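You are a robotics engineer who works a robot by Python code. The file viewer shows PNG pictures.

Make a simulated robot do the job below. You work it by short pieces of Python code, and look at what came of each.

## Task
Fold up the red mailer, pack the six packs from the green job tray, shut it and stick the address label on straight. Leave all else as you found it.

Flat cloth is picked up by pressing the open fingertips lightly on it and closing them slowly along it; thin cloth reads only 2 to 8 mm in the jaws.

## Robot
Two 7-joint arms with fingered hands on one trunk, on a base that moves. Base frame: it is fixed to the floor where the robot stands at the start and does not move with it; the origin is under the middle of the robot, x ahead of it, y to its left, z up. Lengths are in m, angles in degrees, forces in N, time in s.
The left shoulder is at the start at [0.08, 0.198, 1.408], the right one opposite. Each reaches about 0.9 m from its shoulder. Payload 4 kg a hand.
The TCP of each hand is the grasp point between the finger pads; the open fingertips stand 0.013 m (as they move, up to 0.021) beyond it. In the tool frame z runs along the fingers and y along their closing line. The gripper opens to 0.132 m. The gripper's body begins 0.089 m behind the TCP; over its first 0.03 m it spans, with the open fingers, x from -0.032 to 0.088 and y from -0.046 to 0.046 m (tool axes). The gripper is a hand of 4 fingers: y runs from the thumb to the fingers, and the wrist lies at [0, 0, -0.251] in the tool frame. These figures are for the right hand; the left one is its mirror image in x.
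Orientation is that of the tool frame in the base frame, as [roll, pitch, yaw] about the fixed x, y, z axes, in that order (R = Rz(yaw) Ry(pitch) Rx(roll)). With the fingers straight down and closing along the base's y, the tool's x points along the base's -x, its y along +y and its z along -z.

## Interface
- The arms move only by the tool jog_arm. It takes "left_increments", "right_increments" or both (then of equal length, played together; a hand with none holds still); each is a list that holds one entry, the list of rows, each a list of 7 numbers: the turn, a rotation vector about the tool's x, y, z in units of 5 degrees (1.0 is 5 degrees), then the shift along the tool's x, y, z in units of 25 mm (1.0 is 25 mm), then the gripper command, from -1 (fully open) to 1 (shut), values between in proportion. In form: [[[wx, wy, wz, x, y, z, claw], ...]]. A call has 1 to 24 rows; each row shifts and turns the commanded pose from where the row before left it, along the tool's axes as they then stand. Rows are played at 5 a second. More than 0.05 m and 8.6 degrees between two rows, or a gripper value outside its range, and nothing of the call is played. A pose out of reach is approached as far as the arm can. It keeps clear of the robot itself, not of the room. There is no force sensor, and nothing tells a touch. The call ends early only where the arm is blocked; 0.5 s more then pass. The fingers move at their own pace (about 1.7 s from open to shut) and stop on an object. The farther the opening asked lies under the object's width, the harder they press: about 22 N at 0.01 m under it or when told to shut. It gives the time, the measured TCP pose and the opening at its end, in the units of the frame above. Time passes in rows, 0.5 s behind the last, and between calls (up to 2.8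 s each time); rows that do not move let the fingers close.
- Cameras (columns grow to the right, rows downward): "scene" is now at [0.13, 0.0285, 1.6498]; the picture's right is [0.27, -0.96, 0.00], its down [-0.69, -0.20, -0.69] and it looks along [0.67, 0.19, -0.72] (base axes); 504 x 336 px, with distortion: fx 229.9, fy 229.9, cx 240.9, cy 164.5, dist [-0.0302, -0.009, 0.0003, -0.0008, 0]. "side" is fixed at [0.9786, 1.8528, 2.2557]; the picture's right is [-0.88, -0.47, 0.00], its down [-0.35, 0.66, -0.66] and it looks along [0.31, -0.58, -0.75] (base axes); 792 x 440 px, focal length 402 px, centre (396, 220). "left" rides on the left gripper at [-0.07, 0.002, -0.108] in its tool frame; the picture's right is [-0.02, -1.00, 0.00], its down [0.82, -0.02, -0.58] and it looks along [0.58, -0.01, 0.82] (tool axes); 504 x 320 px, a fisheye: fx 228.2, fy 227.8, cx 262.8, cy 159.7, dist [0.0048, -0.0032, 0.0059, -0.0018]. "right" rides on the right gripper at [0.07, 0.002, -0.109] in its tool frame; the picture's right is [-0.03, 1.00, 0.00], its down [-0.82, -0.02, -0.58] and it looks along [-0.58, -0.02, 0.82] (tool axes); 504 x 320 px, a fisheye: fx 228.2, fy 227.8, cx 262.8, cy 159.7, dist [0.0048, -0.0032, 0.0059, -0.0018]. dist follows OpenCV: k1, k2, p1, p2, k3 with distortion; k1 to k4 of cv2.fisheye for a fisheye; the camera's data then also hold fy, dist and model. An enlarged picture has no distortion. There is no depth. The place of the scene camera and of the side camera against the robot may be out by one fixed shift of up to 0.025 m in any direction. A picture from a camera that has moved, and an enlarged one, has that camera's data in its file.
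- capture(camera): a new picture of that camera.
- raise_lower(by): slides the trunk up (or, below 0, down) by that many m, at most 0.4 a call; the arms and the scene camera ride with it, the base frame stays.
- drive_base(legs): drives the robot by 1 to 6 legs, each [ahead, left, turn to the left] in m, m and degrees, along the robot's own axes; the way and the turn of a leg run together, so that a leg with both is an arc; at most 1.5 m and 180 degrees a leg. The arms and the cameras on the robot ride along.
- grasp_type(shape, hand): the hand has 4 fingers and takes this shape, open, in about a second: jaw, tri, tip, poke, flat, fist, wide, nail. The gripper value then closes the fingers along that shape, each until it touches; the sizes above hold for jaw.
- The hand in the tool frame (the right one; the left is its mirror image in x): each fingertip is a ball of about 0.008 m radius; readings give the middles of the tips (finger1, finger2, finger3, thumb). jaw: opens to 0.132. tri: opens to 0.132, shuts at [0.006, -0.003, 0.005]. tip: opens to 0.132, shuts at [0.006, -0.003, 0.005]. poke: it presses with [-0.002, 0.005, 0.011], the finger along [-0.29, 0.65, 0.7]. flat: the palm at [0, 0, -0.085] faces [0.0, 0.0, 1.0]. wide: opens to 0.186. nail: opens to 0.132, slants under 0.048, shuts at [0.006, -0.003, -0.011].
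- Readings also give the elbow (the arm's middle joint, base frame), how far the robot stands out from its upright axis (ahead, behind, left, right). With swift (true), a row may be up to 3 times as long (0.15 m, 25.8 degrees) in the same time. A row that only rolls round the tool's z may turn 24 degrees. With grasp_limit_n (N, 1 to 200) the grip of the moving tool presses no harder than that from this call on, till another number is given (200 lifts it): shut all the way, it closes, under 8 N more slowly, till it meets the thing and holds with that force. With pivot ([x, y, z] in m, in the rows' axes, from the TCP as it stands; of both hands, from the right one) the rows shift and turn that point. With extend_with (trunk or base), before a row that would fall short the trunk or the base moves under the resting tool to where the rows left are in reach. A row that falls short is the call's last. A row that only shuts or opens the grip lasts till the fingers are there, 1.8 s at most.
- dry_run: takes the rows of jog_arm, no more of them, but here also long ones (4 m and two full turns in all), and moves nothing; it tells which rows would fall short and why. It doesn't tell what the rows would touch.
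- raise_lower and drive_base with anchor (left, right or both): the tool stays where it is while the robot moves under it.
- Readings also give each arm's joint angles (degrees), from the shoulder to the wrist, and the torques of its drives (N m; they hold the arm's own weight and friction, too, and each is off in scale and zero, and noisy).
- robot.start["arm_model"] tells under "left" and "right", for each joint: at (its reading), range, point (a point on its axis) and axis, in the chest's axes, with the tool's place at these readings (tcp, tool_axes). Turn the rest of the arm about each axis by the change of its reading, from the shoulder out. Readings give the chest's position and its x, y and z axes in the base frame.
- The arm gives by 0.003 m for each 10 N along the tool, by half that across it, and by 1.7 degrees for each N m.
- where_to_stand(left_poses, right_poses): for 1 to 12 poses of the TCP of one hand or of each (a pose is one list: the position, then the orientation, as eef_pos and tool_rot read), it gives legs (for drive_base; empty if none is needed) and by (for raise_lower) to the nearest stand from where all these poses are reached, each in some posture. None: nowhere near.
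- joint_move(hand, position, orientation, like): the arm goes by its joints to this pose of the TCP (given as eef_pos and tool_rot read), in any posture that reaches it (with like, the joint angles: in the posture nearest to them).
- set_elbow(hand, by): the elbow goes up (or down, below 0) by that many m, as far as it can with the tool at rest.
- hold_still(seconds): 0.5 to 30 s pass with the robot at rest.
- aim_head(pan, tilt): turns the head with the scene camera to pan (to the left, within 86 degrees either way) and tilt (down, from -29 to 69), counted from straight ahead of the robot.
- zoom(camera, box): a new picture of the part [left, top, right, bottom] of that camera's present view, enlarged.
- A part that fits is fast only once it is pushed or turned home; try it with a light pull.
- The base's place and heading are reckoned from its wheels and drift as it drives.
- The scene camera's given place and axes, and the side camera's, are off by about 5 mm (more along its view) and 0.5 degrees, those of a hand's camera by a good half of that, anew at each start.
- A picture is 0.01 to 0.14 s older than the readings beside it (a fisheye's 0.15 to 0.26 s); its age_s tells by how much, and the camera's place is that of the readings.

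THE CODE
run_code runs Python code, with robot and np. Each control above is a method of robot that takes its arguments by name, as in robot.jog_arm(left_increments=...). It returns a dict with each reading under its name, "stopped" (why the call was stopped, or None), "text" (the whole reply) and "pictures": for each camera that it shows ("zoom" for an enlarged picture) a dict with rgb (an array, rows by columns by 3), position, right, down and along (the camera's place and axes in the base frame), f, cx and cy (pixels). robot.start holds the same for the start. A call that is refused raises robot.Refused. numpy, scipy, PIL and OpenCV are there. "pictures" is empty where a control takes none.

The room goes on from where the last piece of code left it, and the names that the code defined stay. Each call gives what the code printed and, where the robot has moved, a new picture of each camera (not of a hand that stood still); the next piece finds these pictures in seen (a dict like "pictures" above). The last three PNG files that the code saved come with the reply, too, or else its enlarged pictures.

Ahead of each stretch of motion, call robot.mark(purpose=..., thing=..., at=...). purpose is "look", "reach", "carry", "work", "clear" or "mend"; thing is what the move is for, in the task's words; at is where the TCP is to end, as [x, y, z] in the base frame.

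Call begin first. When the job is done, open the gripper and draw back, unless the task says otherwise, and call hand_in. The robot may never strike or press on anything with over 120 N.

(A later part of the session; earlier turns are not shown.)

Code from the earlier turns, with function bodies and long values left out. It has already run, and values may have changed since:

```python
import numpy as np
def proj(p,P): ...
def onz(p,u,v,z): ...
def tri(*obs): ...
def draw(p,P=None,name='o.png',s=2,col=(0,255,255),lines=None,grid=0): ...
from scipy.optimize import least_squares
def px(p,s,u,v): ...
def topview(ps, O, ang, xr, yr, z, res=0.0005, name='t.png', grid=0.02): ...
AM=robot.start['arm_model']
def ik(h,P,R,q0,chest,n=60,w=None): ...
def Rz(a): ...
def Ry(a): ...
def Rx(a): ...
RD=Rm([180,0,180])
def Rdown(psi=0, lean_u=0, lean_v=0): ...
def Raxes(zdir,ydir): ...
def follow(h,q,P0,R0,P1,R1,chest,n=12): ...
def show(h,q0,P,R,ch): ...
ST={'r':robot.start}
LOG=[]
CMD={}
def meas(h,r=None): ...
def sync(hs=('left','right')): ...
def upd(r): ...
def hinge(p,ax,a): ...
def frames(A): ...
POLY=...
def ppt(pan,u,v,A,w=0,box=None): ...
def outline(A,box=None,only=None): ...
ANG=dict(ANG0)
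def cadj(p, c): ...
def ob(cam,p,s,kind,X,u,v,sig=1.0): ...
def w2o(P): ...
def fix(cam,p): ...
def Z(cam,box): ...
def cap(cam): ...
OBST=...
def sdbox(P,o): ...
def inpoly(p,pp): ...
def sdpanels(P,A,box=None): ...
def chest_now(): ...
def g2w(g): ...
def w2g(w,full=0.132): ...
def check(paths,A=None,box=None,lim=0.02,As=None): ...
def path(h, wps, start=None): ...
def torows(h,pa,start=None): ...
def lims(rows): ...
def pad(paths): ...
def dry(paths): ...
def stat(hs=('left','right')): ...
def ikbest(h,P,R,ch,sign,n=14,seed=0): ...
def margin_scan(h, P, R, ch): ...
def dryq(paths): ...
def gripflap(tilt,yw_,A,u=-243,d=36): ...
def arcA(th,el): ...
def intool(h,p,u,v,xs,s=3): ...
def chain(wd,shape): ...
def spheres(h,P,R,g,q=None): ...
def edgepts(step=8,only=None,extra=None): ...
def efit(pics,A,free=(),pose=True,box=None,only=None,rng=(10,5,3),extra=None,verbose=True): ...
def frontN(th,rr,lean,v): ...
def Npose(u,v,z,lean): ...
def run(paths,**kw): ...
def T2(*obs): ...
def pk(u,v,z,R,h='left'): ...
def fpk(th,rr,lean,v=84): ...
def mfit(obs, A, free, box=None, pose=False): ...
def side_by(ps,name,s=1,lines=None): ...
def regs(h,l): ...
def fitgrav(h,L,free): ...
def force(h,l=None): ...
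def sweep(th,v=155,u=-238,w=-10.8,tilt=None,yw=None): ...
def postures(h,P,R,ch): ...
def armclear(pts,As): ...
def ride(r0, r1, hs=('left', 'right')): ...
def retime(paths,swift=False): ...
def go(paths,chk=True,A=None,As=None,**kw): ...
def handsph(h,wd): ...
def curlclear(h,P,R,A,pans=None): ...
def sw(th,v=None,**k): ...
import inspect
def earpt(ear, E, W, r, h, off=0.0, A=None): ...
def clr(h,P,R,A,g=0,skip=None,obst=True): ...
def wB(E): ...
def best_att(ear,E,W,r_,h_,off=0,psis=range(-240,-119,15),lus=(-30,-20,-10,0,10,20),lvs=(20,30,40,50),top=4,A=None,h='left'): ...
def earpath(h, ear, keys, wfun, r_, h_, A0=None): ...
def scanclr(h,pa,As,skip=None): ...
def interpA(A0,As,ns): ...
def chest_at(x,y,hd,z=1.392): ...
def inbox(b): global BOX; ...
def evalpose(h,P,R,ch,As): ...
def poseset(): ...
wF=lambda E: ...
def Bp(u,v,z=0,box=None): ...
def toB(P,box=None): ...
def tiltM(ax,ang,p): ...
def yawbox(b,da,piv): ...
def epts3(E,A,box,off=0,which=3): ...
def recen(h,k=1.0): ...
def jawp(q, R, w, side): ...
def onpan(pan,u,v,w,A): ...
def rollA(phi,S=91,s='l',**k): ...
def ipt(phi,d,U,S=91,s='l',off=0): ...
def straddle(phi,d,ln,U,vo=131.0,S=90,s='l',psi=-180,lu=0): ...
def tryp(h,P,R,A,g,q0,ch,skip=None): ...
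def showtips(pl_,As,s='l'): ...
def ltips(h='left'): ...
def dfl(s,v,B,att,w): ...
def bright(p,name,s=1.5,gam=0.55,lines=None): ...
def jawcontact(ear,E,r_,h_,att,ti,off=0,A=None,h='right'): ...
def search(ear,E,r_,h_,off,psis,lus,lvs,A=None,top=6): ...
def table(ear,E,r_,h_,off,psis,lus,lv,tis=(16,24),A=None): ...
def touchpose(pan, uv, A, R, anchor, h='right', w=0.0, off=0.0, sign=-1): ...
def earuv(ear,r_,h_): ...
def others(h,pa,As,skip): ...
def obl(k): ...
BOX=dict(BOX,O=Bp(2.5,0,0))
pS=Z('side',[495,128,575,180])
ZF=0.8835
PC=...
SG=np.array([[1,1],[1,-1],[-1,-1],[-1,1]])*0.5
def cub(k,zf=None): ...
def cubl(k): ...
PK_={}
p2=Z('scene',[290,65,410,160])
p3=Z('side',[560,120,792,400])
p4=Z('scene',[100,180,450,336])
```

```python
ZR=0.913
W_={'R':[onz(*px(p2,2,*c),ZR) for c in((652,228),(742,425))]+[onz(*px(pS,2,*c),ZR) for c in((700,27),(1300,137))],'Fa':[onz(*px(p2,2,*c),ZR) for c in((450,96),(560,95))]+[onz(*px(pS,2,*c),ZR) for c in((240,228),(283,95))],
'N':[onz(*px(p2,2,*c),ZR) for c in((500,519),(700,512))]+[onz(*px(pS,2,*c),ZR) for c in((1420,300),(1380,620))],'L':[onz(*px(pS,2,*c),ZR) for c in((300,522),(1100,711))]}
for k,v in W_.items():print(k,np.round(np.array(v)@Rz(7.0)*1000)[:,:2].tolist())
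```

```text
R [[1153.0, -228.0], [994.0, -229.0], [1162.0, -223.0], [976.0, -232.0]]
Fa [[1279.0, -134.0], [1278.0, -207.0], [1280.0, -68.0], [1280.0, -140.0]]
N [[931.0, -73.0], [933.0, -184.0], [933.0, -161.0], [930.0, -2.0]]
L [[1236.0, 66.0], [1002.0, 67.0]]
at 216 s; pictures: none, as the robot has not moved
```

```python
TR={'a':7.0,'X':(0.932,1.2795),'Y':(-0.228,0.0665)}
def sdb(P,c,a,hs):
    q=np.abs((P-np.array(c))@Rz(a))-np.array(hs);return np.linalg.norm(np.maximum(q,0),axis=1)+np.minimum(q.max(1),0)
def traywalls():
    X,Y=TR['X'],TR['Y'];R=Rz(TR['a']);o=TR.get('o',np.zeros(3));z=(0.881+ZR)/2;hz=(ZR-0.881)/2+0.001;xm,ym=np.mean(X),np.mean(Y)
    return {'wN':(o+R@[X[0],ym,z],TR['a'],(0.002,0.15,hz)),'wF':(o+R@[X[1],ym,z],TR['a'],(0.002,0.15,hz)),'wR':(o+R@[xm,Y[0],z],TR['a'],(0.176,0.002,hz)),'wL':(o+R@[xm,Y[1],z],TR['a'],(0.176,0.002,hz))}
def packbox(k): return ([k['x'],k['y'],k.get('z',ZF)+k['h']/2],k['t'],(k['a']/2,k['b']/2,k['h']/2))
def Rw(yaw,tilt=0):
    # fingers down, closing line (tool y) at this world azimuth; tilt about the closing line (+: wrist toward tool +x)
    return Rz(yaw-90)@RD@Ry(-tilt)
def grasp(nm,ends,flip,tilt=0,dx=0,mg=0.014):
    k=PK_[nm];yaw=k['t']+(0 if ends else 90)+180*flip;w=(k['a'] if ends else k['b'])+mg;R=Rw(yaw,tilt);xh=Rw(yaw)[:,0]
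    P=np.array([k['x'],k['y'],ZF+0.0085+0.018*abs(np.sin(np.radians(tilt)))])+xh*dx-R[:,2]*0.005
    return P,R,w
def gclear(nm,P,R,w,left):
    S=handsph('right',w);X=P+S[:,:3]@R.T;B=dict(traywalls());B.update({n:packbox(PK_[n]) for n in left if n!=nm})
    d={n:min((sdb(X+[0,0,dz],*b)-S[:,3]).min() for dz in(0,0.01,0.02))*1000 for n,b in B.items()};k=min(d,key=d.get);return k,round(d[k],1)
for nm in PK_:
    for ends in(0,1):
        print(nm,'ends' if ends else 'width',round((PK_[nm]['t']+(0 if ends else 90)+90)%180-90),[(int(dx*1000),gclear(nm,*grasp(nm,ends,0,0,dx),PK_)) for dx in(-0.008,0,0.008)])
print(np.round(Rw(0),2),np.round(Rw(0,20),2))
```

```text
white width 8 [(-8, ('wF', -1.9)), (0, ('wF', -2.0)), (8, ('wF', -2.1))]
white ends -82 [(-8, ('wR', -8.2)), (0, ('wR', -8.1)), (8, ('wF', -10.2))]
purple width -87 [(-8, ('wR', -7.4)), (0, ('wR', -8.0)), (8, ('wR', -8.7))]
purple ends 3 [(-8, ('wR', -6.0)), (0, ('wR', 2.0)), (8, ('white', 9.5))]
brown width -4 [(-8, ('purple', 17.6)), (0, ('wR', 10.0)), (8, ('wR', 2.2))]
brown ends 86 [(-8, ('wR', -5.8)), (0, ('wR', -7.2)), (8, ('wR', -8.7))]
pink width -20 [(-8, ('wF', -4.2)), (0, ('wF', -0.6)), (8, ('wF', 3.0))]
pink ends 70 [(-8, ('wL', -10.2)), (0, ('wL', -8.8)), (8, ('wL', -8.7))]
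yellow width 72 [(-8, ('brown', 12.2)), (0, ('brown', 11.6)), (8, ('brown', 9.2))]
yellow ends -18 [(-8, ('purple', 23.4)), (0, ('purple', 30.6)), (8, ('blue', 26.9))]
blue width 34 [(-8, ('wL', 4.8)), (0, ('wL', -2.3)), (8, ('wL', -9.4))]
blue ends -56 [(-8, ('wL', -9.0)), (0, ('wL', -8.7)), (8, ('wL', -9.4))]
[[-0.  1.  0.]
 [ 1.  0.  0.]
 [ 0.  0. -1.]] [[-0.    1.    0.  ]
 [ 0.94  0.   -0.34]
 [-0.34  0.   -0.94]]
at 216 s; pictures: none, as the robot has not moved
```

```python
GP={'pink':(0,0.011),'yellow':(0,0),'brown':(0,-0.003),'blue':(0,-0.005),'purple':(1,0.006),'white':(1,0)}
def armobs(pts):
    p3,p4,p5,W=pts;X=np.array([W+(p5-W)*t for t in np.linspace(0,1,6)]+[p4,(p3+p4)/2,p3]);rr=np.r_[0.05,[0.042]*5,.06,.05,.065]
    return min((sdbox(X,OBST[k])-rr).min() for k in('label','table','card','tray'))
def ev(h,P,R,ch,A=None):
    ps=[p for p in postures(h,P,R,ch) if p[1]<116]
    if not ps:return None
    ps=ps[::max(1,len(ps)//4)]+ps[-1:];c=[min(armclear(p[2],[A or ANG]),armobs(p[2]))*1000 for p in ps];return round(min(c)),round(max(c))
B0=dict(BOX)
for (x,y,hd,z),da in(((0.50,0.15,30,1.39),0),((0.50,0.15,30,1.39),-20),((0.52,0.13,30,1.36),-20),((0.55,0.10,50,1.39),0),((0.55,0.07,50,1.39),0),((0.57,0.07,40,1.39),0),((0.60,0.10,30,1.39),0),((0.62,0.12,20,1.39),0)):
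    ch=chest_at(x,y,hd,z)
    with inbox(yawbox(B0,da,(0,-120))):
        pi=[ev('right',*grasp(n,e,0,0,dx)[:2],ch) for n,(e,dx) in GP.items()]
        pl=[ev('right',Bp(0,v,zz),Rdown(90),ch) for v,zz in((48,13),(-48,13),(48,110),(-48,110))]
    print((x,y,hd,z),da,pi,pl)
```

```text
(0.5, 0.15, 30, 1.39) 0 [(144, 144), (72, 158), (61, 143), (43, 128), (114, 175), None] [(-26, -6), (-15, 21), (-5, 17), (33, 37)]
(0.5, 0.15, 30, 1.39) -20 [(144, 144), (72, 158), (61, 143), (43, 128), (114, 175), None] [(15, 36), (28, 47), (37, 50), (59, 62)]
(0.52, 0.13, 30, 1.36) -20 [(108, 144), (41, 130), (41, 114), (43, 107), (72, 157), (160, 183)] [(24, 44), (36, 49), (46, 56), (65, 65)]
(0.55, 0.1, 50, 1.39) 0 [(89, 144), (41, 130), (41, 128), (43, 96), (72, 168), (132, 183)] [(-3, 26), (16, 39), (28, 34), (53, 54)]
(0.55, 0.07, 50, 1.39) 0 [(89, 144), (41, 130), (41, 128), (42, 106), (61, 168), (130, 183)] [(0, 27), (18, 40), (29, 40), (54, 55)]
(0.57, 0.07, 40, 1.39) 0 [(99, 144), (41, 129), (41, 123), (41, 114), (64, 169), (121, 183)] [(12, 31), (23, 44), (32, 49), (56, 61)]
(0.6, 0.1, 30, 1.39) 0 [(89, 144), (41, 129), (41, 114), (41, 104), (64, 158), (121, 183)] [(16, 34), (26, 46), (35, 52), (58, 63)]
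(0.62, 0.12, 20, 1.39) 0 [(99, 144), (41, 129), (41, 123), (41, 114), (65, 170), (122, 183)] [(19, 33), (24, 45), (34, 50), (57, 62)]
at 216 s; pictures: none, as the robot has not moved
```

```python
import inspect
names=['Bp','toB','Rdown','Rw','jawp','touchpose','sync','recen','upd','meas','stat','ltips','w2g','g2w','path','check','clr','scanclr','others','interpA','dryq','retime','run','go']
names=['frames','ppt','onpan','outline','inbox','yawbox','ik','fk','postures','armclear','evalpose','ev','armobs','chest_now','chest_at','force','obl','w2o','cub','cubl','packbox','traywalls','sdb','sdbox','grasp','gclear','Z','cap','draw','proj','onz','px','tri','T2','topview','mfit','handsph','spheres','sdpanels','torows','pad']
names=['frames','ppt','onpan','outline','inbox','yawbox','ik','fk','postures','armclear','evalpose','ev','armobs','chest_now','chest_at','force','obl','w2o','cub','cubl','packbox','traywalls','sdb','fix']
print(ST['r']['text']); print(POLY)
s=cap('scene');d=cap('side');draw(s,None,'a.png',2);draw(d,None,'b.png',1.5)
```

```text
time: 215.7
left_eef_pos: [0.8125, 0.5455, 0.966]
left_tool_rot: [170.8, 0.0, 6.0]
left_gripper_width: 0.0
left_shape: jaw
left_fingertips: [[-0.0182, 0.0081, 0.0044], [0.0178, 0.0069, 0.0041], [0.0178, -0.0042, 0.0028], [-0.0183, -0.003, 0.0039]]
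left_joint angles: [-5.5, 8.2, 40.2, 61.9, 64.1, -140.6, -25.8]
left_joint torques: [-1.48, -2.64, -1.35, -3.03, -0.47, -3.19, -0.24]
left_elbow: [0.5134, 0.5882, 1.1388]
right_eef_pos: [0.8229, 0.3029, 0.9657]
right_tool_rot: [-173.5, 1.1, 5.9]
right_gripper_width: 0.0006
right_shape: jaw
right_fingertips: [[0.0176, 0.0068, 0.004], [-0.0179, 0.0048, 0.0044], [-0.0186, -0.0084, 0.005], [0.0178, -0.0066, 0.0056]]
right_joint angles: [-4.8, 1.1, 55.7, 49.7, 135.2, 136.8, -135.8]
right_joint torques: [0.88, -1.0, -1.54, -1.68, -1.03, -1.79, 0.39]
right_elbow: [0.5365, 0.2262, 1.1596]
right joints allow a turn about the tool's z of: [320.0, -40.0]
trunk travel left (down, up): [-0.797, 0.043]
robot x, y, heading: [0.2789, 0.3875, 5.0]
stands out: [0.633, 0.275, 0.275, 0.275]
chest position: [0.2743, 0.3858, 1.389]
chest axes: [[0.9962, 0.0867, 0.0034], [-0.0867, 0.9962, 0.0], [-0.0034, -0.0003, 1.0]]
head pan, tilt: [0.1, 60.0]
{'base': [(80, 120.5), (80, -120.5), (-80, -120.5), (-80, 120.5)], 'F': [(80, 118.5), (152.5, 118.5), (152.5, 11), (144.7, 7.8), (141.5, 0), (144.7, -7.8), (152.5, -11), (152.5, -118.5), (80, -118.5)], 'B': [(-80, 118.5), (-153.5, 118.5), (-153.5, -118.5), (-80, -118.5)], 'L': [(-153.5, 110.5), (-308, 110.5), (-308, -110.5), (-153.5, -110.5)], 'T': [(-308, 106), (-352, 106), (-368, 99.5), (-374.5, 84), (-374.5, -84), (-368, -99.5), (-352, -106), (-308, -106)], 'FEl': [(82.5, 117.5), (82.5, 189), (86, 193), (134, 193), (146.5, 168), (150.5, 117.5)], 'BEl': [(-82.5, 117.5), (-82.5, 189), (-86, 193), (-134, 193), (-147, 168), (-151, 117.5)], 'Sl': [(80, 120.5), (80, 194), (-80, 194), (-80, 120.5)], 'Rl': [(76.5, 194), (76.5, 200), (-76.5, 200), (-76.5, 194)], 'Il': [(76.5, 200), (73, 272), (56, 272), (54, 276), (29, 276), (27, 272), (-27, 272), (-29, 276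), (-54, 276), (-56, 272), (-73, 272), (-76.5, 200)], 'Dl': [(-155, 110), (-156.5, 120), (-170, 141), (-193, 159), (-221, 174.5), (-278, 174.5), (-300, 110)], 'FEr': [(82.5, -117.5), (82.5, -189), (86, -193), (134, -193), (146.5, -168), (150.5, -117.5)], 'BEr': [(-82.5, -117.5), (-82.5, -189), (-86, -193), (-134, -193), (-147, -168), (-151, -117.5)], 'Sr': [(80, -120.5), (80, -194), (-80, -194), (-80, -120.5)], 'Rr': [(76.5, -194), (76.5, -200), (-76.5, -200), (-76.5, -194)], 'Ir': [(76.5, -200), (73, -272), (56, -272), (54, -276), (29, -276), (27, -272), (-27, -272), (-29, -276), (-54, -276), (-56, -272), (-73, -272), (-76.5, -200)], 'Dr': [(-155, -110), (-156.5, -120), (-170, -141), (-193, -159), (-221, -174.5), (-278, -174.5), (-300, -110)]}
at 216 s; pictures: a.png, b.png
```

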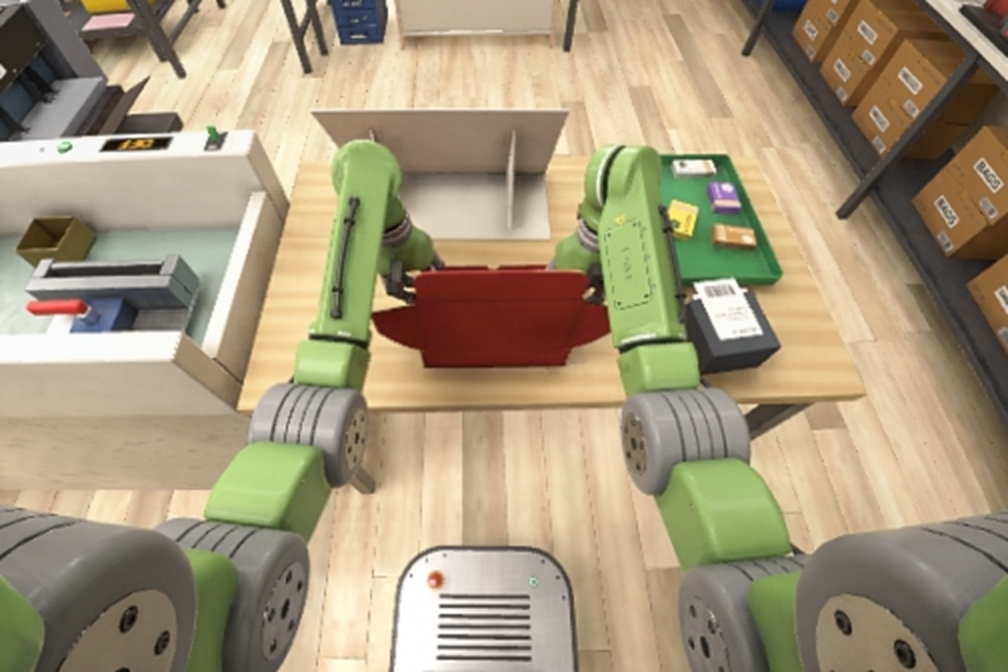

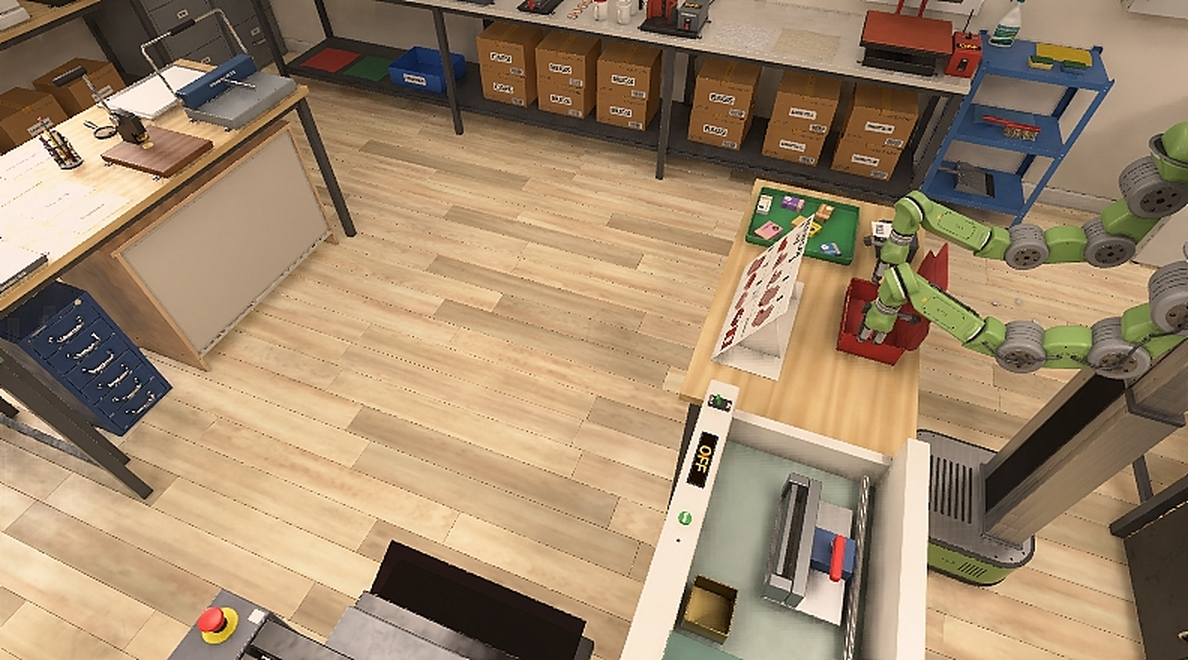

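```python
z1=Z('side',[580,180,792,400]);draw(z1,None,'a.png',1.5)
z2=Z('side',[640,40,792,260]);draw(z2,None,'b.png',1.5)
z3=Z('scene',[300,150,460,260]);draw(z3,None,'c.png',1.5)
print(z1['rgb'].shape,z2['rgb'].shape,z3['rgb'].shape)
print(robot.start['text'][:3000])
```

```text
(440, 792, 3) (440, 792, 3) (332, 504, 3)
time: 0.0
left_eef_pos: [0.4107, 0.3357, 0.9876]
left_tool_rot: [-180.0, 0.0, 180.0]
left_gripper_width: 0.1321
left_shape: jaw
left_fingertips: [[-0.0183, 0.0741, 0.005], [0.0184, 0.0746, 0.0056], [0.0182, -0.074, 0.005], [-0.0187, -0.0733, 0.0059]]
left_joint angles: [22.6, -28.1, 69.5, 70.6, 58.7, -146.2, 126.1]
left_joint torques: [-1.31, 9.53, 10.89, 9.74, 0.0, -0.12, -0.24]
left_elbow: [0.1368, 0.2205, 1.1554]
right_eef_pos: [0.5279, -0.0315, 0.9867]
right_tool_rot: [180.0, -0.2, 180.0]
right_gripper_width: 0.1318
right_shape: jaw
right_fingertips: [[0.0178, 0.0744, 0.0057], [-0.0183, 0.0737, 0.0053], [-0.0178, -0.0735, 0.0043], [0.0178, -0.0742, 0.0053]]
right_joint angles: [-20.3, 33.6, -11.4, 95.9, 105.5, 164.2, 35.8]
right_joint torques: [1.54, 12.35, 10.18, 5.92, -0.2, 0.07, 0.42]
right_elbow: [0.2544, -0.1324, 1.1279]
trunk travel left (down, up): [-0.818, 0.022]
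robot x, y, heading: [-0.0008, -0.0002, -0.1]
stands out: [0.59, 0.275, 0.419, 0.284]
chest position: [0.0038, 0.0016, 1.4089]
chest axes: [[1.0, 0.0, -0.0021], [0.0, 1.0, -0.0008], [0.0021, 0.0008, 1.0]]
head pan, tilt: [15.8, 46.1]
at 216 s; pictures: a.png, b.png, c.png
```

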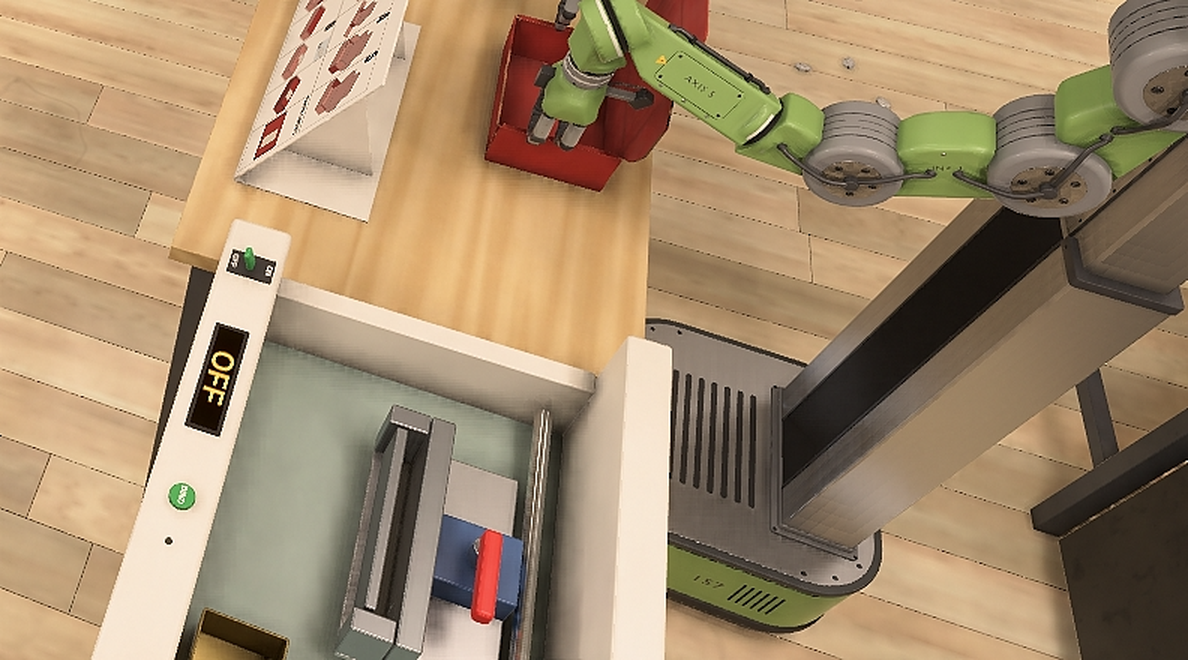

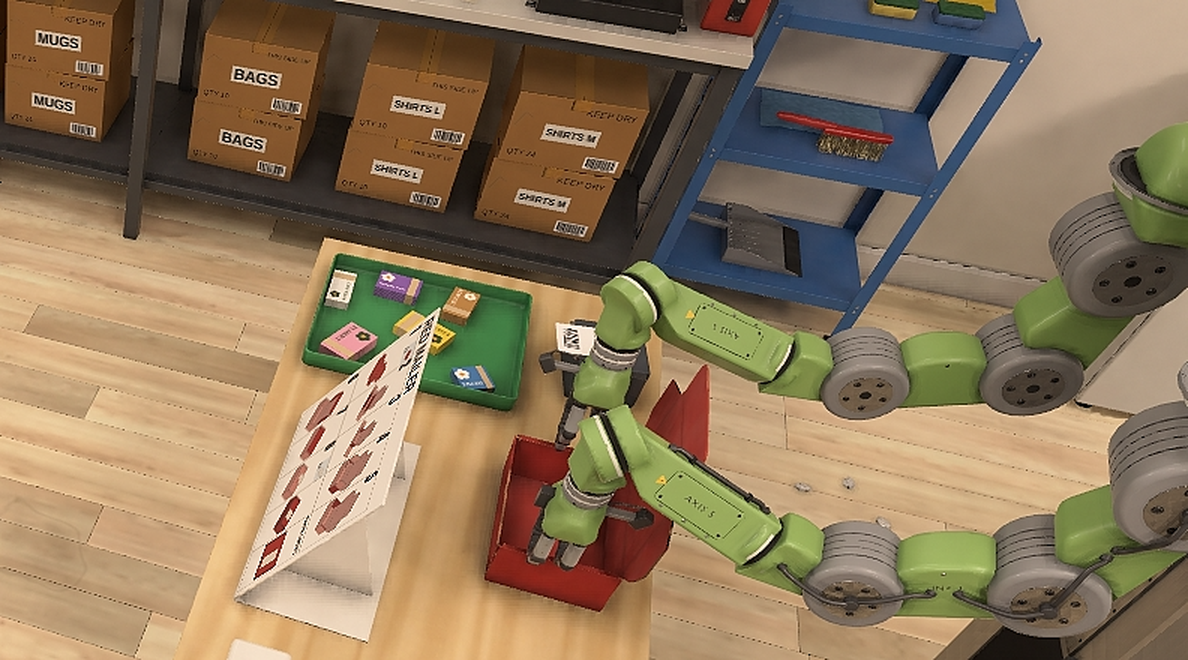

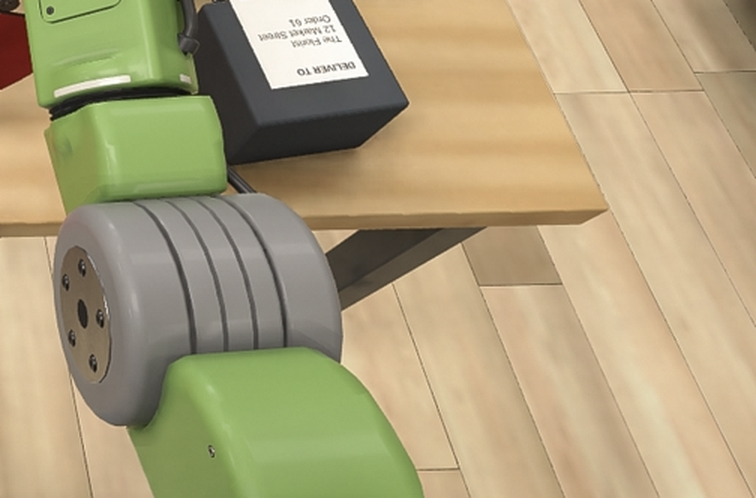

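```python
rb=np.array([0.2789,0.3875,0]);RB=Rz(5)
rel=lambda P:np.round((P-rb)@RB,3)
for z in(0.15,0.2,0.25,0.3):
    print(z,[rel(onz(*px(z1,1.5,*c),z))[:2] for c in((783,388),(783,530),(855,555),(881,545),(800,595),(660,319),(700,558))])
# collar
for z in(0.7,0.8,0.9,1.0,1.1):
    print(z,[rel(onz(*px(z1,1.5,*c),z))[:2] for c in((1068,280),(1178,312),(1065,240))])
for z in(0.84,0.8,0.75,0.7,0.6):
    print(z,[np.round(onz(*px(z3,1.5,*c),z),3) for c in((485,228),(360,230),(342,308),(328,255))])
print(np.round(onz(*px(z3,1.5,608,208),0.881),3))
```

```text
0.15 [array([-0.12 , -0.225]), array([-0.12 ,  0.079]), array([-0.235,  0.078]), array([-0.278,  0.041]), array([-0.146,  0.191]), array([ 0.107, -0.296]), array([0.013, 0.189])]
0.2 [array([-0.097, -0.186]), array([-0.098,  0.11 ]), array([-0.21,  0.11]), array([-0.252,  0.074]), array([-0.124,  0.22 ]), array([ 0.124, -0.256]), array([0.032, 0.218])]
0.25 [array([-0.075, -0.147]), array([-0.075,  0.142]), array([-0.185,  0.142]), array([-0.226,  0.106]), array([-0.101,  0.249]), array([ 0.141, -0.215]), array([0.051, 0.247])]
0.3 [array([-0.053, -0.108]), array([-0.053,  0.174]), array([-0.16 ,  0.174]), array([-0.2  ,  0.139]), array([-0.078,  0.278]), array([ 0.158, -0.174]), array([0.07 , 0.276])]
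0.7 [array([-0.272, -0.162]), array([-0.414, -0.16 ]), array([-0.278, -0.245])]
0.8 [array([-0.202, -0.06 ]), array([-0.335, -0.059]), array([-0.208, -0.138])]
0.9 [array([-0.132,  0.041]), array([-0.255,  0.042]), array([-0.137, -0.031])]
1.0 [array([-0.062,  0.142]), array([-0.176,  0.144]), array([-0.067,  0.076])]
1.1 [array([0.008, 0.244]), array([-0.097,  0.245]), array([0.004, 0.182])]
0.84 [array([ 0.73 , -0.159,  0.84 ]), array([ 0.718, -0.058,  0.84 ]), array([ 0.651, -0.031,  0.84 ]), array([ 0.694, -0.028,  0.84 ])]
0.8 [array([ 0.748, -0.189,  0.8  ]), array([ 0.736, -0.082,  0.8  ]), array([ 0.666, -0.053,  0.8  ]), array([ 0.711, -0.051,  0.8  ])]
0.75 [array([ 0.771, -0.226,  0.75 ]), array([ 0.758, -0.113,  0.75 ]), array([ 0.683, -0.082,  0.75 ]), array([ 0.732, -0.079,  0.75 ])]
0.7 [array([ 0.794, -0.263,  0.7  ]), array([ 0.781, -0.143,  0.7  ]), array([ 0.701, -0.11 ,  0.7  ]), array([ 0.752, -0.107,  0.7  ])]
0.6 [array([ 0.84 , -0.337,  0.6  ]), array([ 0.825, -0.203,  0.6  ]), array([ 0.737, -0.167,  0.6  ]), array([ 0.794, -0.164,  0.6  ])]
[ 0.737 -0.229  0.881]
at 216 s; pictures: none, as the robot has not moved
```

```python
order=['pink','yellow','brown','blue','purple','white']
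def flipfor(nm,ends,want):
    k=PK_[nm];y0=k['t']+(0 if ends else 90)
    return min((0,1),key=lambda f:abs((y0+180*f-want+180)%360-180))
for i,nm in enumerate(order):
    for ends in((0,1) if nm=='blue' else (GP[nm][0],)):
        f=flipfor(nm,ends,150);out=[]
        for dx in(-0.011,-0.006,-0.003,0,0.003,0.006,0.011):
            P,R,w=grasp(nm,ends,f,0,dx);out.append((dx,)+gclear(nm,P,R,w,order[i:]))
        print(nm,ends,f,round((PK_[nm]['t']+(0 if ends else 90)+180*f)%360),out)
def legclear(x,y,hd):
    c=np.array([[0.77+a*0.022,-0.172+b*0.022,0] for a in(1,-1) for b in(1,-1)]);q=(c-[x,y,0])@Rz(hd);return round((-q[:,1].max()-0.275)*1000)
for st in((0.60,0.10,30),(0.59,0.12,28),(0.60,0.13,25),(0.62,0.14,20),(0.57,0.10,35),(0.60,0.12,30),(0.58,0.11,32),(0.63,0.14,22)):
    for zc in(1.39,1.35):
        ch=chest_at(*st,zc);o=[]
        for nm in order:
            P,R,w=grasp(nm,GP[nm][0],flipfor(nm,GP[nm][0],150));o.append((ev('right',P,R,ch),ev('right',P+[0,0,.12],R,ch) is not None))
        pl=[ev('right',Bp(u,v,z),Rw(186),ch) for u,v,z in((8,48,14),(8,-48,14),(3,48,50),(3,-48,50),(3,48,110),(3,-48,110))]
        print(st,zc,'leg',legclear(*st),[x[0] if x[1] else (x[0],'!') for x in o],pl)
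```

```text
pink 0 0 160 [(-0.011, 'wF', -5.5), (-0.006, 'wF', -3.3), (-0.003, 'wF', -1.9), (0, 'wF', -0.6), (0.003, 'wF', 0.8), (0.006, 'wF', 2.1), (0.011, 'wF', 4.3)]
yellow 0 0 72 [(-0.011, 'brown', 11.7), (-0.006, 'brown', 12.6), (-0.003, 'brown', 13.2), (0, 'brown', 11.6), (0.003, 'brown', 10.4), (0.006, 'brown', 9.5), (0.011, 'brown', 9.1)]
brown 0 0 176 [(-0.011, 'purple', 17.3), (-0.006, 'wR', 15.9), (-0.003, 'wR', 13.0), (0, 'wR', 10.0), (0.003, 'wR', 7.1), (0.006, 'wR', 4.1), (0.011, 'wR', -0.8)]
blue 0 1 214 [(-0.011, 'wL', -10.2), (-0.006, 'wL', -7.6), (-0.003, 'wL', -5.0), (0, 'wL', -2.3), (0.003, 'wL', 0.3), (0.006, 'wL', 3.0), (0.011, 'wL', 7.4)]
blue 1 1 124 [(-0.011, 'wL', -8.0), (-0.006, 'wL', -10.3), (-0.003, 'wL', -9.3), (0, 'wL', -8.7), (0.003, 'wL', -10.1), (0.006, 'wL', -9.5), (0.011, 'wL', -10.2)]
purple 1 1 183 [(-0.011, 'white', 9.2), (-0.006, 'wR', 8.0), (-0.003, 'wR', 5.0), (0, 'wR', 2.0), (0.003, 'wR', -1.0), (0.006, 'wR', -4.0), (0.011, 'wR', -9.0)]
white 1 1 98 [(-0.011, 'wF', -9.5), (-0.006, 'wF', -10.2), (-0.003, 'wR', -8.0), (0, 'wR', -8.1), (0.003, 'wR', -8.1), (0.006, 'wR', -8.1), (0.011, 'wR', -8.2)]
(0.6, 0.1, 30) 1.39 leg 16 [(91, 134), ((41, 129), '!'), ((41, 114), '!'), ((41, 104), '!'), (64, 159), (121, 183)] [(19, 39), (31, 53), (22, 39), (35, 52), (37, 53), (60, 65)]
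(0.6, 0.1, 30) 1.35 leg 16 [(65, 134), ((41, 104), '!'), ((41, 82), '!'), ((41, 72), '!'), ((44, 116), '!'), (95, 164)] [(11, 37), (30, 44), (9, 37), (35, 50), (37, 45), None]
(0.59, 0.12, 28) 1.39 leg 38 [(100, 134), ((51, 129), '!'), ((41, 129), '!'), ((41, 114), '!'), (63, 168), (130, 183)] [(13, 33), (25, 49), (10, 34), (29, 48), (32, 45), (57, 59)]
(0.59, 0.12, 28) 1.35 leg 38 [(73, 134), ((41, 104), '!'), ((41, 93), '!'), ((41, 73), '!'), ((42, 126), '!'), (95, 166)] [(2, 32), (24, 35), (2, 31), (29, 44), (32, 39), None]
(0.6, 0.13, 25) 1.39 leg 41 [(100, 134), ((41, 129), '!'), ((41, 129), '!'), ((41, 114), '!'), (62, 168), (130, 183)] [(9, 34), (26, 49), (11, 35), (30, 49), (33, 46), (57, 60)]
(0.6, 0.13, 25) 1.35 leg 41 [(65, 134), ((41, 104), '!'), ((41, 93), '!'), ((41, 73), '!'), ((42, 126), '!'), (95, 166)] [(3, 32), (25, 36), (3, 32), (30, 45), (33, 40), None]
(0.62, 0.14, 20) 1.39 leg 41 [(100, 134), ((41, 129), '!'), ((41, 122), '!'), ((41, 105), '!'), (63, 168), (121, 183)] [(16, 36), (28, 51), (14, 37), (33, 50), (35, 48), (59, 61)]
(0.62, 0.14, 20) 1.35 leg 41 [(65, 134), ((41, 104), '!'), ((41, 82), '!'), ((41, 73), '!'), ((42, 126), '!'), (95, 164)] [(6, 35), (27, 38), (6, 34), (33, 47), (35, 42), None]
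(0.57, 0.1, 35) 1.39 leg 32 [(100, 134), ((51, 137), '!'), ((41, 129), '!'), ((41, 114), '!'), (63, 168), (130, 183)] [(11, 31), (24, 47), (8, 32), (28, 47), (30, 44), (56, 58)]
(0.57, 0.1, 35) 1.35 leg 32 [(73, 134), ((41, 104), '!'), ((41, 93), '!'), ((41, 73), '!'), ((42, 126), '!'), (103, 167)] [(-1, 30), (22, 34), (0, 30), (28, 43), (30, 38), None]
(0.6, 0.12, 30) 1.39 leg 33 [(91, 134), ((41, 129), '!'), ((41, 122), '!'), ((41, 105), '!'), (62, 157), (121, 183)] [(15, 38), (29, 52), (16, 39), (34, 51), (37, 50), (60, 62)]
(0.6, 0.12, 30) 1.35 leg 33 [(65, 134), ((41, 93), '!'), ((41, 82), '!'), ((41, 62), '!'), ((42, 125), '!'), (87, 164)] [(9, 37), (29, 40), (9, 36), (34, 49), (37, 42), None]
(0.58, 0.11, 32) 1.39 leg 35 [(100, 134), ((51, 129), '!'), ((41, 129), '!'), ((41, 114), '!'), (62, 168), (130, 183)] [(8, 33), (25, 48), (10, 34), (29, 48), (31, 45), (56, 59)]
(0.58, 0.11, 32) 1.35 leg 35 [(73, 134), ((41, 104), '!'), ((41, 93), '!'), ((41, 73), '!'), ((42, 126), '!'), (95, 166)] [(1, 31), (24, 35), (2, 31), (29, 44), (31, 39), None]
(0.63, 0.14, 22) 1.39 leg 38 [(91, 134), ((41, 129), '!'), ((41, 114), '!'), ((41, 94), '!'), (62, 157), (111, 183)] [(19, 42), (33, 54), (20, 42), (38, 53), (40, 53), (62, 65)]
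(0.63, 0.14, 22) 1.35 leg 38 [(57, 134), ((41, 93), '!'), ((41, 72), '!'), ((41, 62), '!'), ((42, 115), '!'), (87, 162)] [(14, 40), (33, 43), (13, 40), (38, 52), (40, 45), None]
at 216 s; pictures: none, as the robot has not moved
```

```python
print(AM['right']['range'],AM['left']['range'])
for zc in(1.39,1.43):
    ch=chest_at(0,0,0,zc);o=[]
    for rad in(0.2,0.24,0.27,0.3,0.35,0.4,0.45,0.5,0.55,0.6):
        zs=[z for z in np.arange(0.86,1.2,0.005) if [p for p in postures('right',np.array([0.077+rad,-0.195,z]),Rw(150),ch) if p[1]<116]]
        o.append((rad,round(min(zs),3),round(max(zs),3)) if zs else (rad,None))
    print(zc,o)
for st in((0.60,0.12,30),(0.62,0.14,20),(0.63,0.14,22),(0.62,0.13,25),(0.61,0.14,20),(0.62,0.16,15),(0.64,0.17,10)):
    ch=chest_at(*st,1.425);o=[]
    for nm in order:
        P,R,w=grasp(nm,GP[nm][0],flipfor(nm,GP[nm][0],150));o.append((ev('right',P,R,ch),ev('right',P+[0,0,.09],R,ch) is not None))
    pl=[ev('right',Bp(u,v,z),Rw(186),ch) for u,v,z in((8,48,14),(8,-48,14),(3,48,50),(3,-48,50),(3,48,110),(3,-48,110))]
    sh=ch[0]+ch[1]@np.array(AM['right']['point'][1])
    mast=min(((np.array(st[:2])+(Rz(st[2])@[-0.06,s*0.15,0])[:2]-[0.738,-0.228])@np.array([-0.993,-0.115])) for s in(1,-1))
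    print(st,np.round(sh,3),'leg',legclear(*st),'mast',round(mast*1000),[x[0] if x[1] else (x[0],'!') for x in o],pl)
```

```text
[[-107.0, 107.0], [-66.0, 124.0], [-26.0, 95.0], [2.0, 147.0], [-164.0, 164.0], [-164.0, 164.0], [-172.0, 172.0]] [[-107.0, 107.0], [-66.0, 124.0], [-26.0, 95.0], [2.0, 147.0], [-164.0, 164.0], [-164.0, 164.0], [-172.0, 172.0]]
1.39 [(0.2, 0.86, 0.94), (0.24, 0.86, 0.95), (0.27, 0.86, 0.97), (0.3, 0.86, 0.995), (0.35, 0.86, 1.005), (0.4, 0.86, 1.02), (0.45, 0.86, 1.06), (0.5, 0.86, 1.125), (0.55, 0.86, 1.15), (0.6, 0.91, 1.195)]
1.43 [(0.2, 0.86, 0.98), (0.24, 0.86, 0.99), (0.27, 0.86, 1.01), (0.3, 0.86, 1.035), (0.35, 0.86, 1.045), (0.4, 0.86, 1.06), (0.45, 0.86, 1.1), (0.5, 0.86, 1.165), (0.55, 0.86, 1.19), (0.6, 0.95, 1.195)]
(0.6, 0.12, 30) [ 0.763 -0.01   1.425] leg 33 mast 93 [(120, 134), (82, 158), (72, 143), (73, 128), (93, 183), (150, 183)] [(29, 39), (35, 53), (33, 41), (38, 52), (37, 59), (60, 67)]
(0.62, 0.14, 20) [ 0.757 -0.017  1.425] leg 41 mast 98 [(131, 134), (82, 158), (72, 143), (73, 136), (94, 183), (150, 183)] [(31, 38), (33, 52), (31, 39), (39, 52), (35, 58), (59, 66)]
(0.63, 0.14, 22) [ 0.773 -0.012  1.425] leg 38 mast 83 [(120, 134), (72, 151), (72, 136), (83, 128), (93, 183), (140, 183)] [(33, 43), (38, 55), (37, 44), (41, 55), (40, 62), (62, 69)]
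(0.62, 0.13, 25) [ 0.771 -0.014  1.425] leg 33 mast 86 [(120, 134), (72, 151), (72, 136), (73, 128), (94, 183), (150, 183)] [(32, 42), (38, 54), (36, 43), (41, 54), (39, 61), (61, 69)]
(0.61, 0.14, 20) [ 0.747 -0.017  1.425] leg 45 mast 108 [(131, 134), (82, 158), (72, 151), (73, 136), (94, 183), (160, 183)] [(28, 34), (30, 50), (28, 36), (36, 50), (31, 55), (56, 64)]
(0.62, 0.16, 15) [ 0.743 -0.009  1.425] leg 58 mast 110 [(131, 134), (82, 158), (72, 150), (74, 136), (104, 183), (160, 183)] [(21, 32), (28, 49), (26, 35), (30, 49), (29, 54), (55, 63)]
(0.64, 0.17, 10) [ 0.747 -0.009  1.425] leg 59 mast 103 [(131, 134), (82, 158), (72, 150), (73, 136), (93, 183), (160, 183)] [(23, 34), (29, 50), (27, 36), (32, 50), (31, 55), (56, 64)]
at 216 s; pictures: none, as the robot has not moved
```

```python
import linecache
fn=inspect.getsourcefile(go) or go.__code__.co_filename;print(fn)
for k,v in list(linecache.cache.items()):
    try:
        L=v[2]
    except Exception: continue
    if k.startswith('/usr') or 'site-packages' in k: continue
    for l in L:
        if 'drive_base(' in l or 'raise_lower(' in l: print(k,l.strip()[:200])
prev=None
for l in LOG:
    p=l.get('robot x, y, heading')
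    if prev is None or np.abs(np.array(p)-prev).max()>0.02: print(l['time'],p)
    prev=np.array(p)
```

```text
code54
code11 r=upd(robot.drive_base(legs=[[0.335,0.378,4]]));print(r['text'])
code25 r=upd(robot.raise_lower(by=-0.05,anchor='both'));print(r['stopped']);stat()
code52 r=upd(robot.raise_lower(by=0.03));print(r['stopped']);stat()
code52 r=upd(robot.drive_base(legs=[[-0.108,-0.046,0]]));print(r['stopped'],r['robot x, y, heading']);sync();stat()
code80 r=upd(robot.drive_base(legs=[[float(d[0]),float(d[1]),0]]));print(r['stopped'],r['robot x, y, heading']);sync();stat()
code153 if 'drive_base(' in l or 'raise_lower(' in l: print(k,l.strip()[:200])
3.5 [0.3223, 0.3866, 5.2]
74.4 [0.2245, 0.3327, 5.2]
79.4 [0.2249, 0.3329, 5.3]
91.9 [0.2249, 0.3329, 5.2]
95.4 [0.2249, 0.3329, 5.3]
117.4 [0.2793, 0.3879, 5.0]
at 216 s; pictures: none, as the robot has not moved
```

```python
robot.mark(purpose='clear',thing='red mailer',at=[float(a) for a in meas('right')[0]+[0,0,0.025]])
r=upd(robot.raise_lower(by=0.04));print(r['stopped'],r['chest position'],r['trunk travel left (down, up)']);sync();stat()
pl=cap('left');pr=cap('right');draw(pl,None,'a.png',2);draw(pr,None,'b.png',2)
z2=Z('side',[660,160,740,240]) if 0 else Z('side',[530,150,660,260]);draw(z2,None,'c.png',1.3,lines=outline(ANG,only=['F','B','Sl','Sr','L','T','Dl','Dr']))
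```

```text
None [0.2807, 0.3878, 1.4244] [-0.837, 0.003]
left B [ 14.5 120.3 107.9] err [0. 0. 0.] [0. 0. 0.] w 0.0 q [-5.6, 6.8, 41.4, 61.2, 64.3, -141.2, -25.2] elb [-279.  193.  292.]
right B [   3.4 -122.3  105.6] err [0. 0. 0.] [0. 0. 0.] w 0.0 q [-4.9, 0.3, 54.9, 50.5, 135.3, 136.2, -135.3] elb [-294. -168.  308.]
at 217 s; pictures: scene, right, left, side, a.png, b.png, c.png
```

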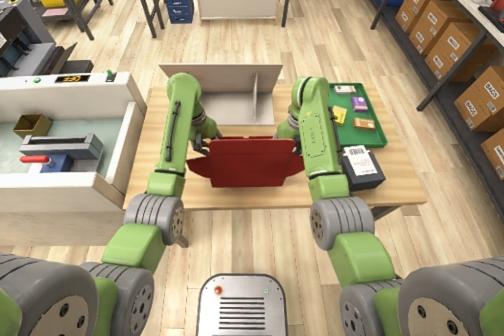

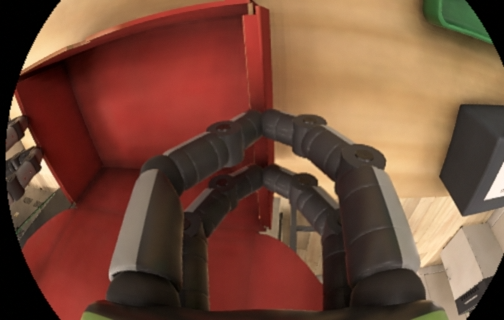

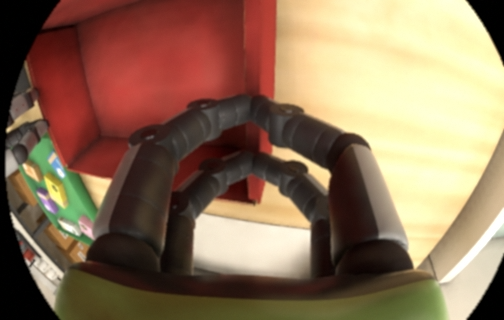

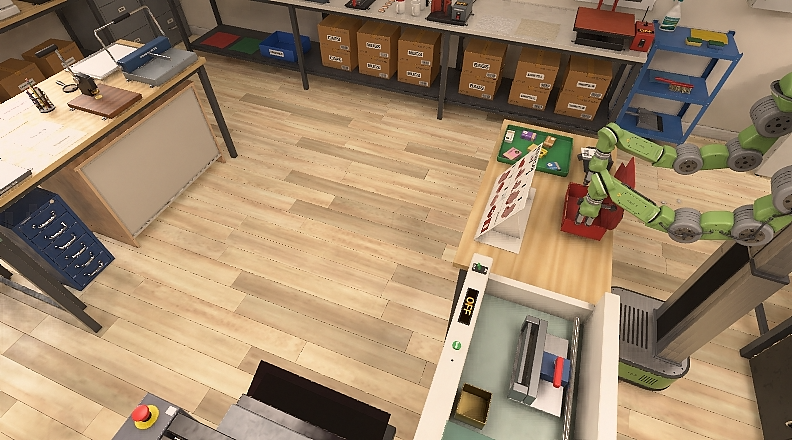

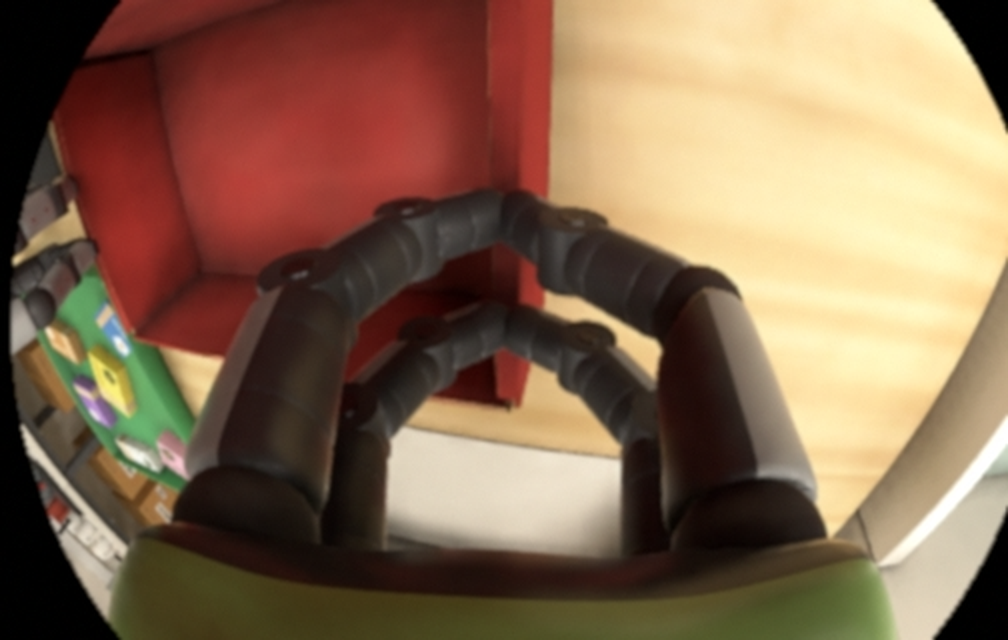

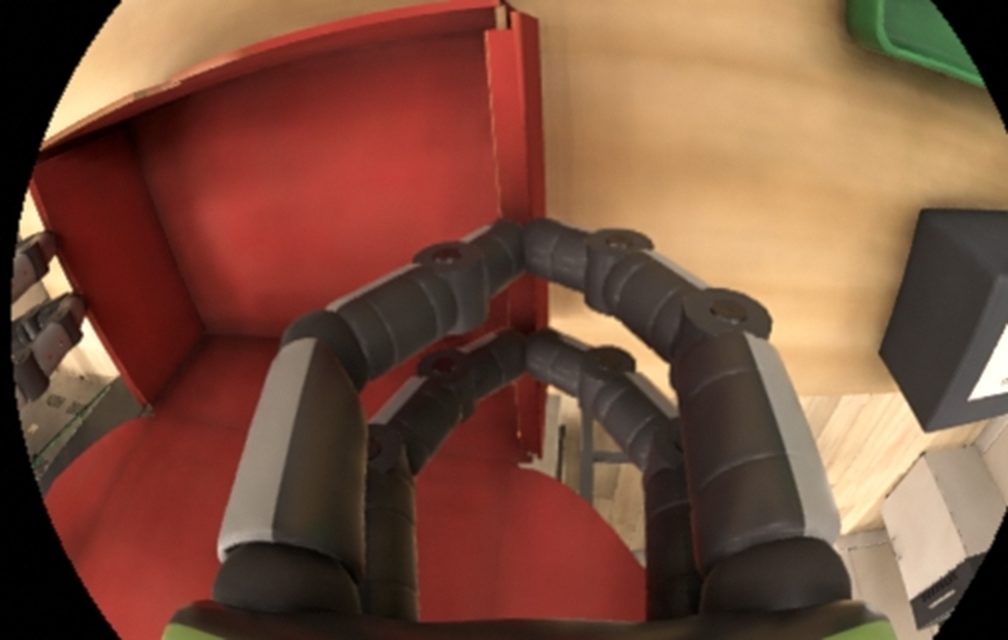

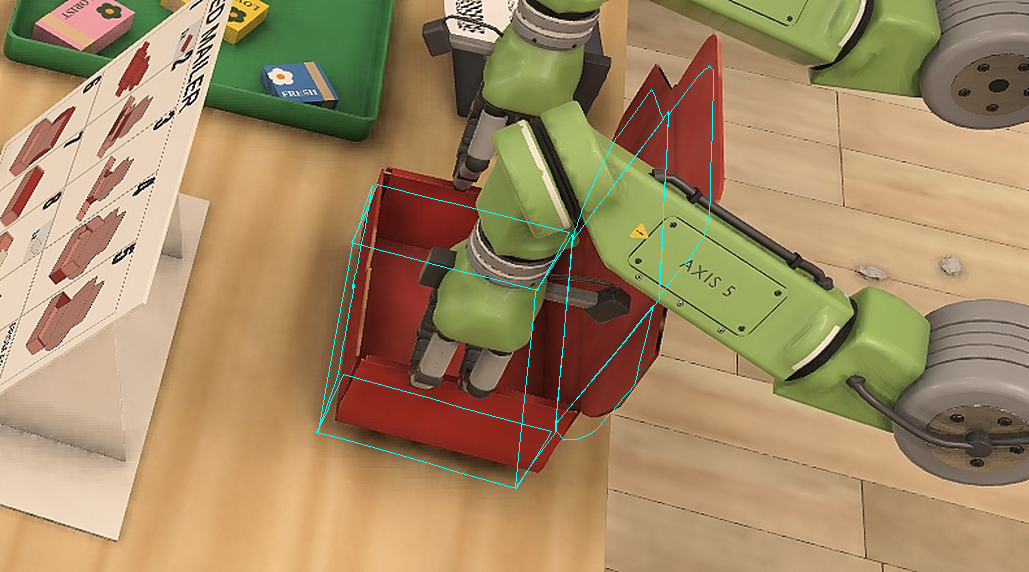

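```python
ch=chest_now();shl=ch[0]+ch[1]@np.array(AM['left']['point'][1]);print(shl)
PL,RL,_=CMD['left'];az0=np.degrees(np.arctan2(*(PL-shl)[[1,0]]));print(az0,np.hypot(*(PL-shl)[:2]))
def lp(az,rad,z,lean):
    Rr=Rz(az-az0)@Rz(az0)@Ry(-lean)@Rz(-az0)@Rdown(-180,0,0)
    return np.array([shl[0]+rad*np.cos(np.radians(az)),shl[1]+rad*np.sin(np.radians(az)),z]),Rr
pL=path('left',[(*lp(az0+5,0.495,1.03,0),1,3),(*lp(az0+22,0.48,1.075,6),1,4),(*lp(az0+50,0.44,1.095,12),1,6),(*lp(77,0.40,1.085,14),1,7)])
STAND=(0.615,0.13,25.)
def carryover(P,R,st0,st1):
    # pose at stand st0 that rides to (P,R) at stand st1
    D=Rz(st0[2]-st1[2]);return np.array([st0[0],st0[1],0])+D@(P-np.array([st1[0],st1[1],0])),D@R
st0=ST['r']['robot x, y, heading']
Pp,Rp,wp=grasp('pink',0,0,0,0.011)
Ph,Rh=carryover(Pp+[-0.02,-0.015,0.135],Rp,st0,STAND);print(Ph)
PR,RR,_=CMD['right']
pR=path('right',[(PR+[0.008,-0.015,0.03],Rw(-84-12),1,3),((PR+Ph)/2+[0.012,-0.01,0.025],Rw(-84-70),w2g(0.04),8),(Ph,Rh,w2g(wp+0.004),9)])
paths={'left':pL,'right':pR};check(paths);print(dryq(retime(paths)),len(retime(paths)['left']))
# clearance during the drive
def twist(st0,st1):
    d=(np.array([st1[0]-st0[0],st1[1]-st0[1],0])@Rz(st0[2]));th=st1[2]-st0[2];h=np.radians(th/2);v=Rz(-th/2)@d/(np.sinc(h/np.pi));return [float(v[0]),float(v[1]),float(th)]
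def stand_at(st0,leg,t):
    th=leg[2]*t;d=Rz(st0[2]+th/2)@np.array([leg[0],leg[1],0])*t*np.sinc(np.radians(th/2)/np.pi);return (st0[0]+d[0],st0[1]+d[1],st0[2]+th)
def driveclear(leg,poses,qs=None):
    st0=ST['r']['robot x, y, heading'];worst={}
    for h,(P,R,g) in poses.items():
        q=qs[h] if qs else np.array(ST['r'][h+'_joint angles']);X0,rr,nm=spheres(h,P,R,g,q)
        for t in np.linspace(0,1,21):
            s=stand_at(st0,leg,t);X=np.array([s[0],s[1],0])+(X0-[st0[0],st0[1],0])@Rz(s[2]-st0[2]).T
            D={k:sdbox(X,o) for k,o in OBST.items()};D.update(sdpanels(X,ANG))
            for k,d in D.items():
                m=(d-rr).min()
                if m<0.07 and m<worst.get((h,k),(9,))[0]:worst[(h,k)]=(round(m,3),round(t,2))
    print(worst)
def endq(h,pa,ch=None,q=None):
    q=np.array(ST['r'][h+'_joint angles']) if q is None else q;ch=ch or chest_now()
    for P,R,g in pa:q=ik(h,P,R,q,ch)[0]
    return q
leg=twist(st0,STAND);print(leg,stand_at(st0,leg,1))
driveclear(leg,{h:p[-1] for h,p in paths.items()},{h:endq(h,p) for h,p in paths.items()})
```

```text
[0.3403 0.5902 1.4248]
-5.380634659336571 0.4698685646636313
[0.8073 0.1874 1.032 ]
20 rows;  {'left': array([  72.,  -21.,   62.,   87.,   64., -153.,  -14.]), 'right': array([  6.,  -2.,  52.,  67., 109., 161., -33.])}
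every row is in reach 20
[0.25980704955772277, -0.33660030352866577, 19.9] (0.615, 0.12999999999999995, 25.0)
{('left', 'T'): (0.042, 1.0), ('left', 'L'): (0.063, 1.0), ('right', 'Dr'): (0.03, 0.0)}
at 217 s; pictures: scene, side
```

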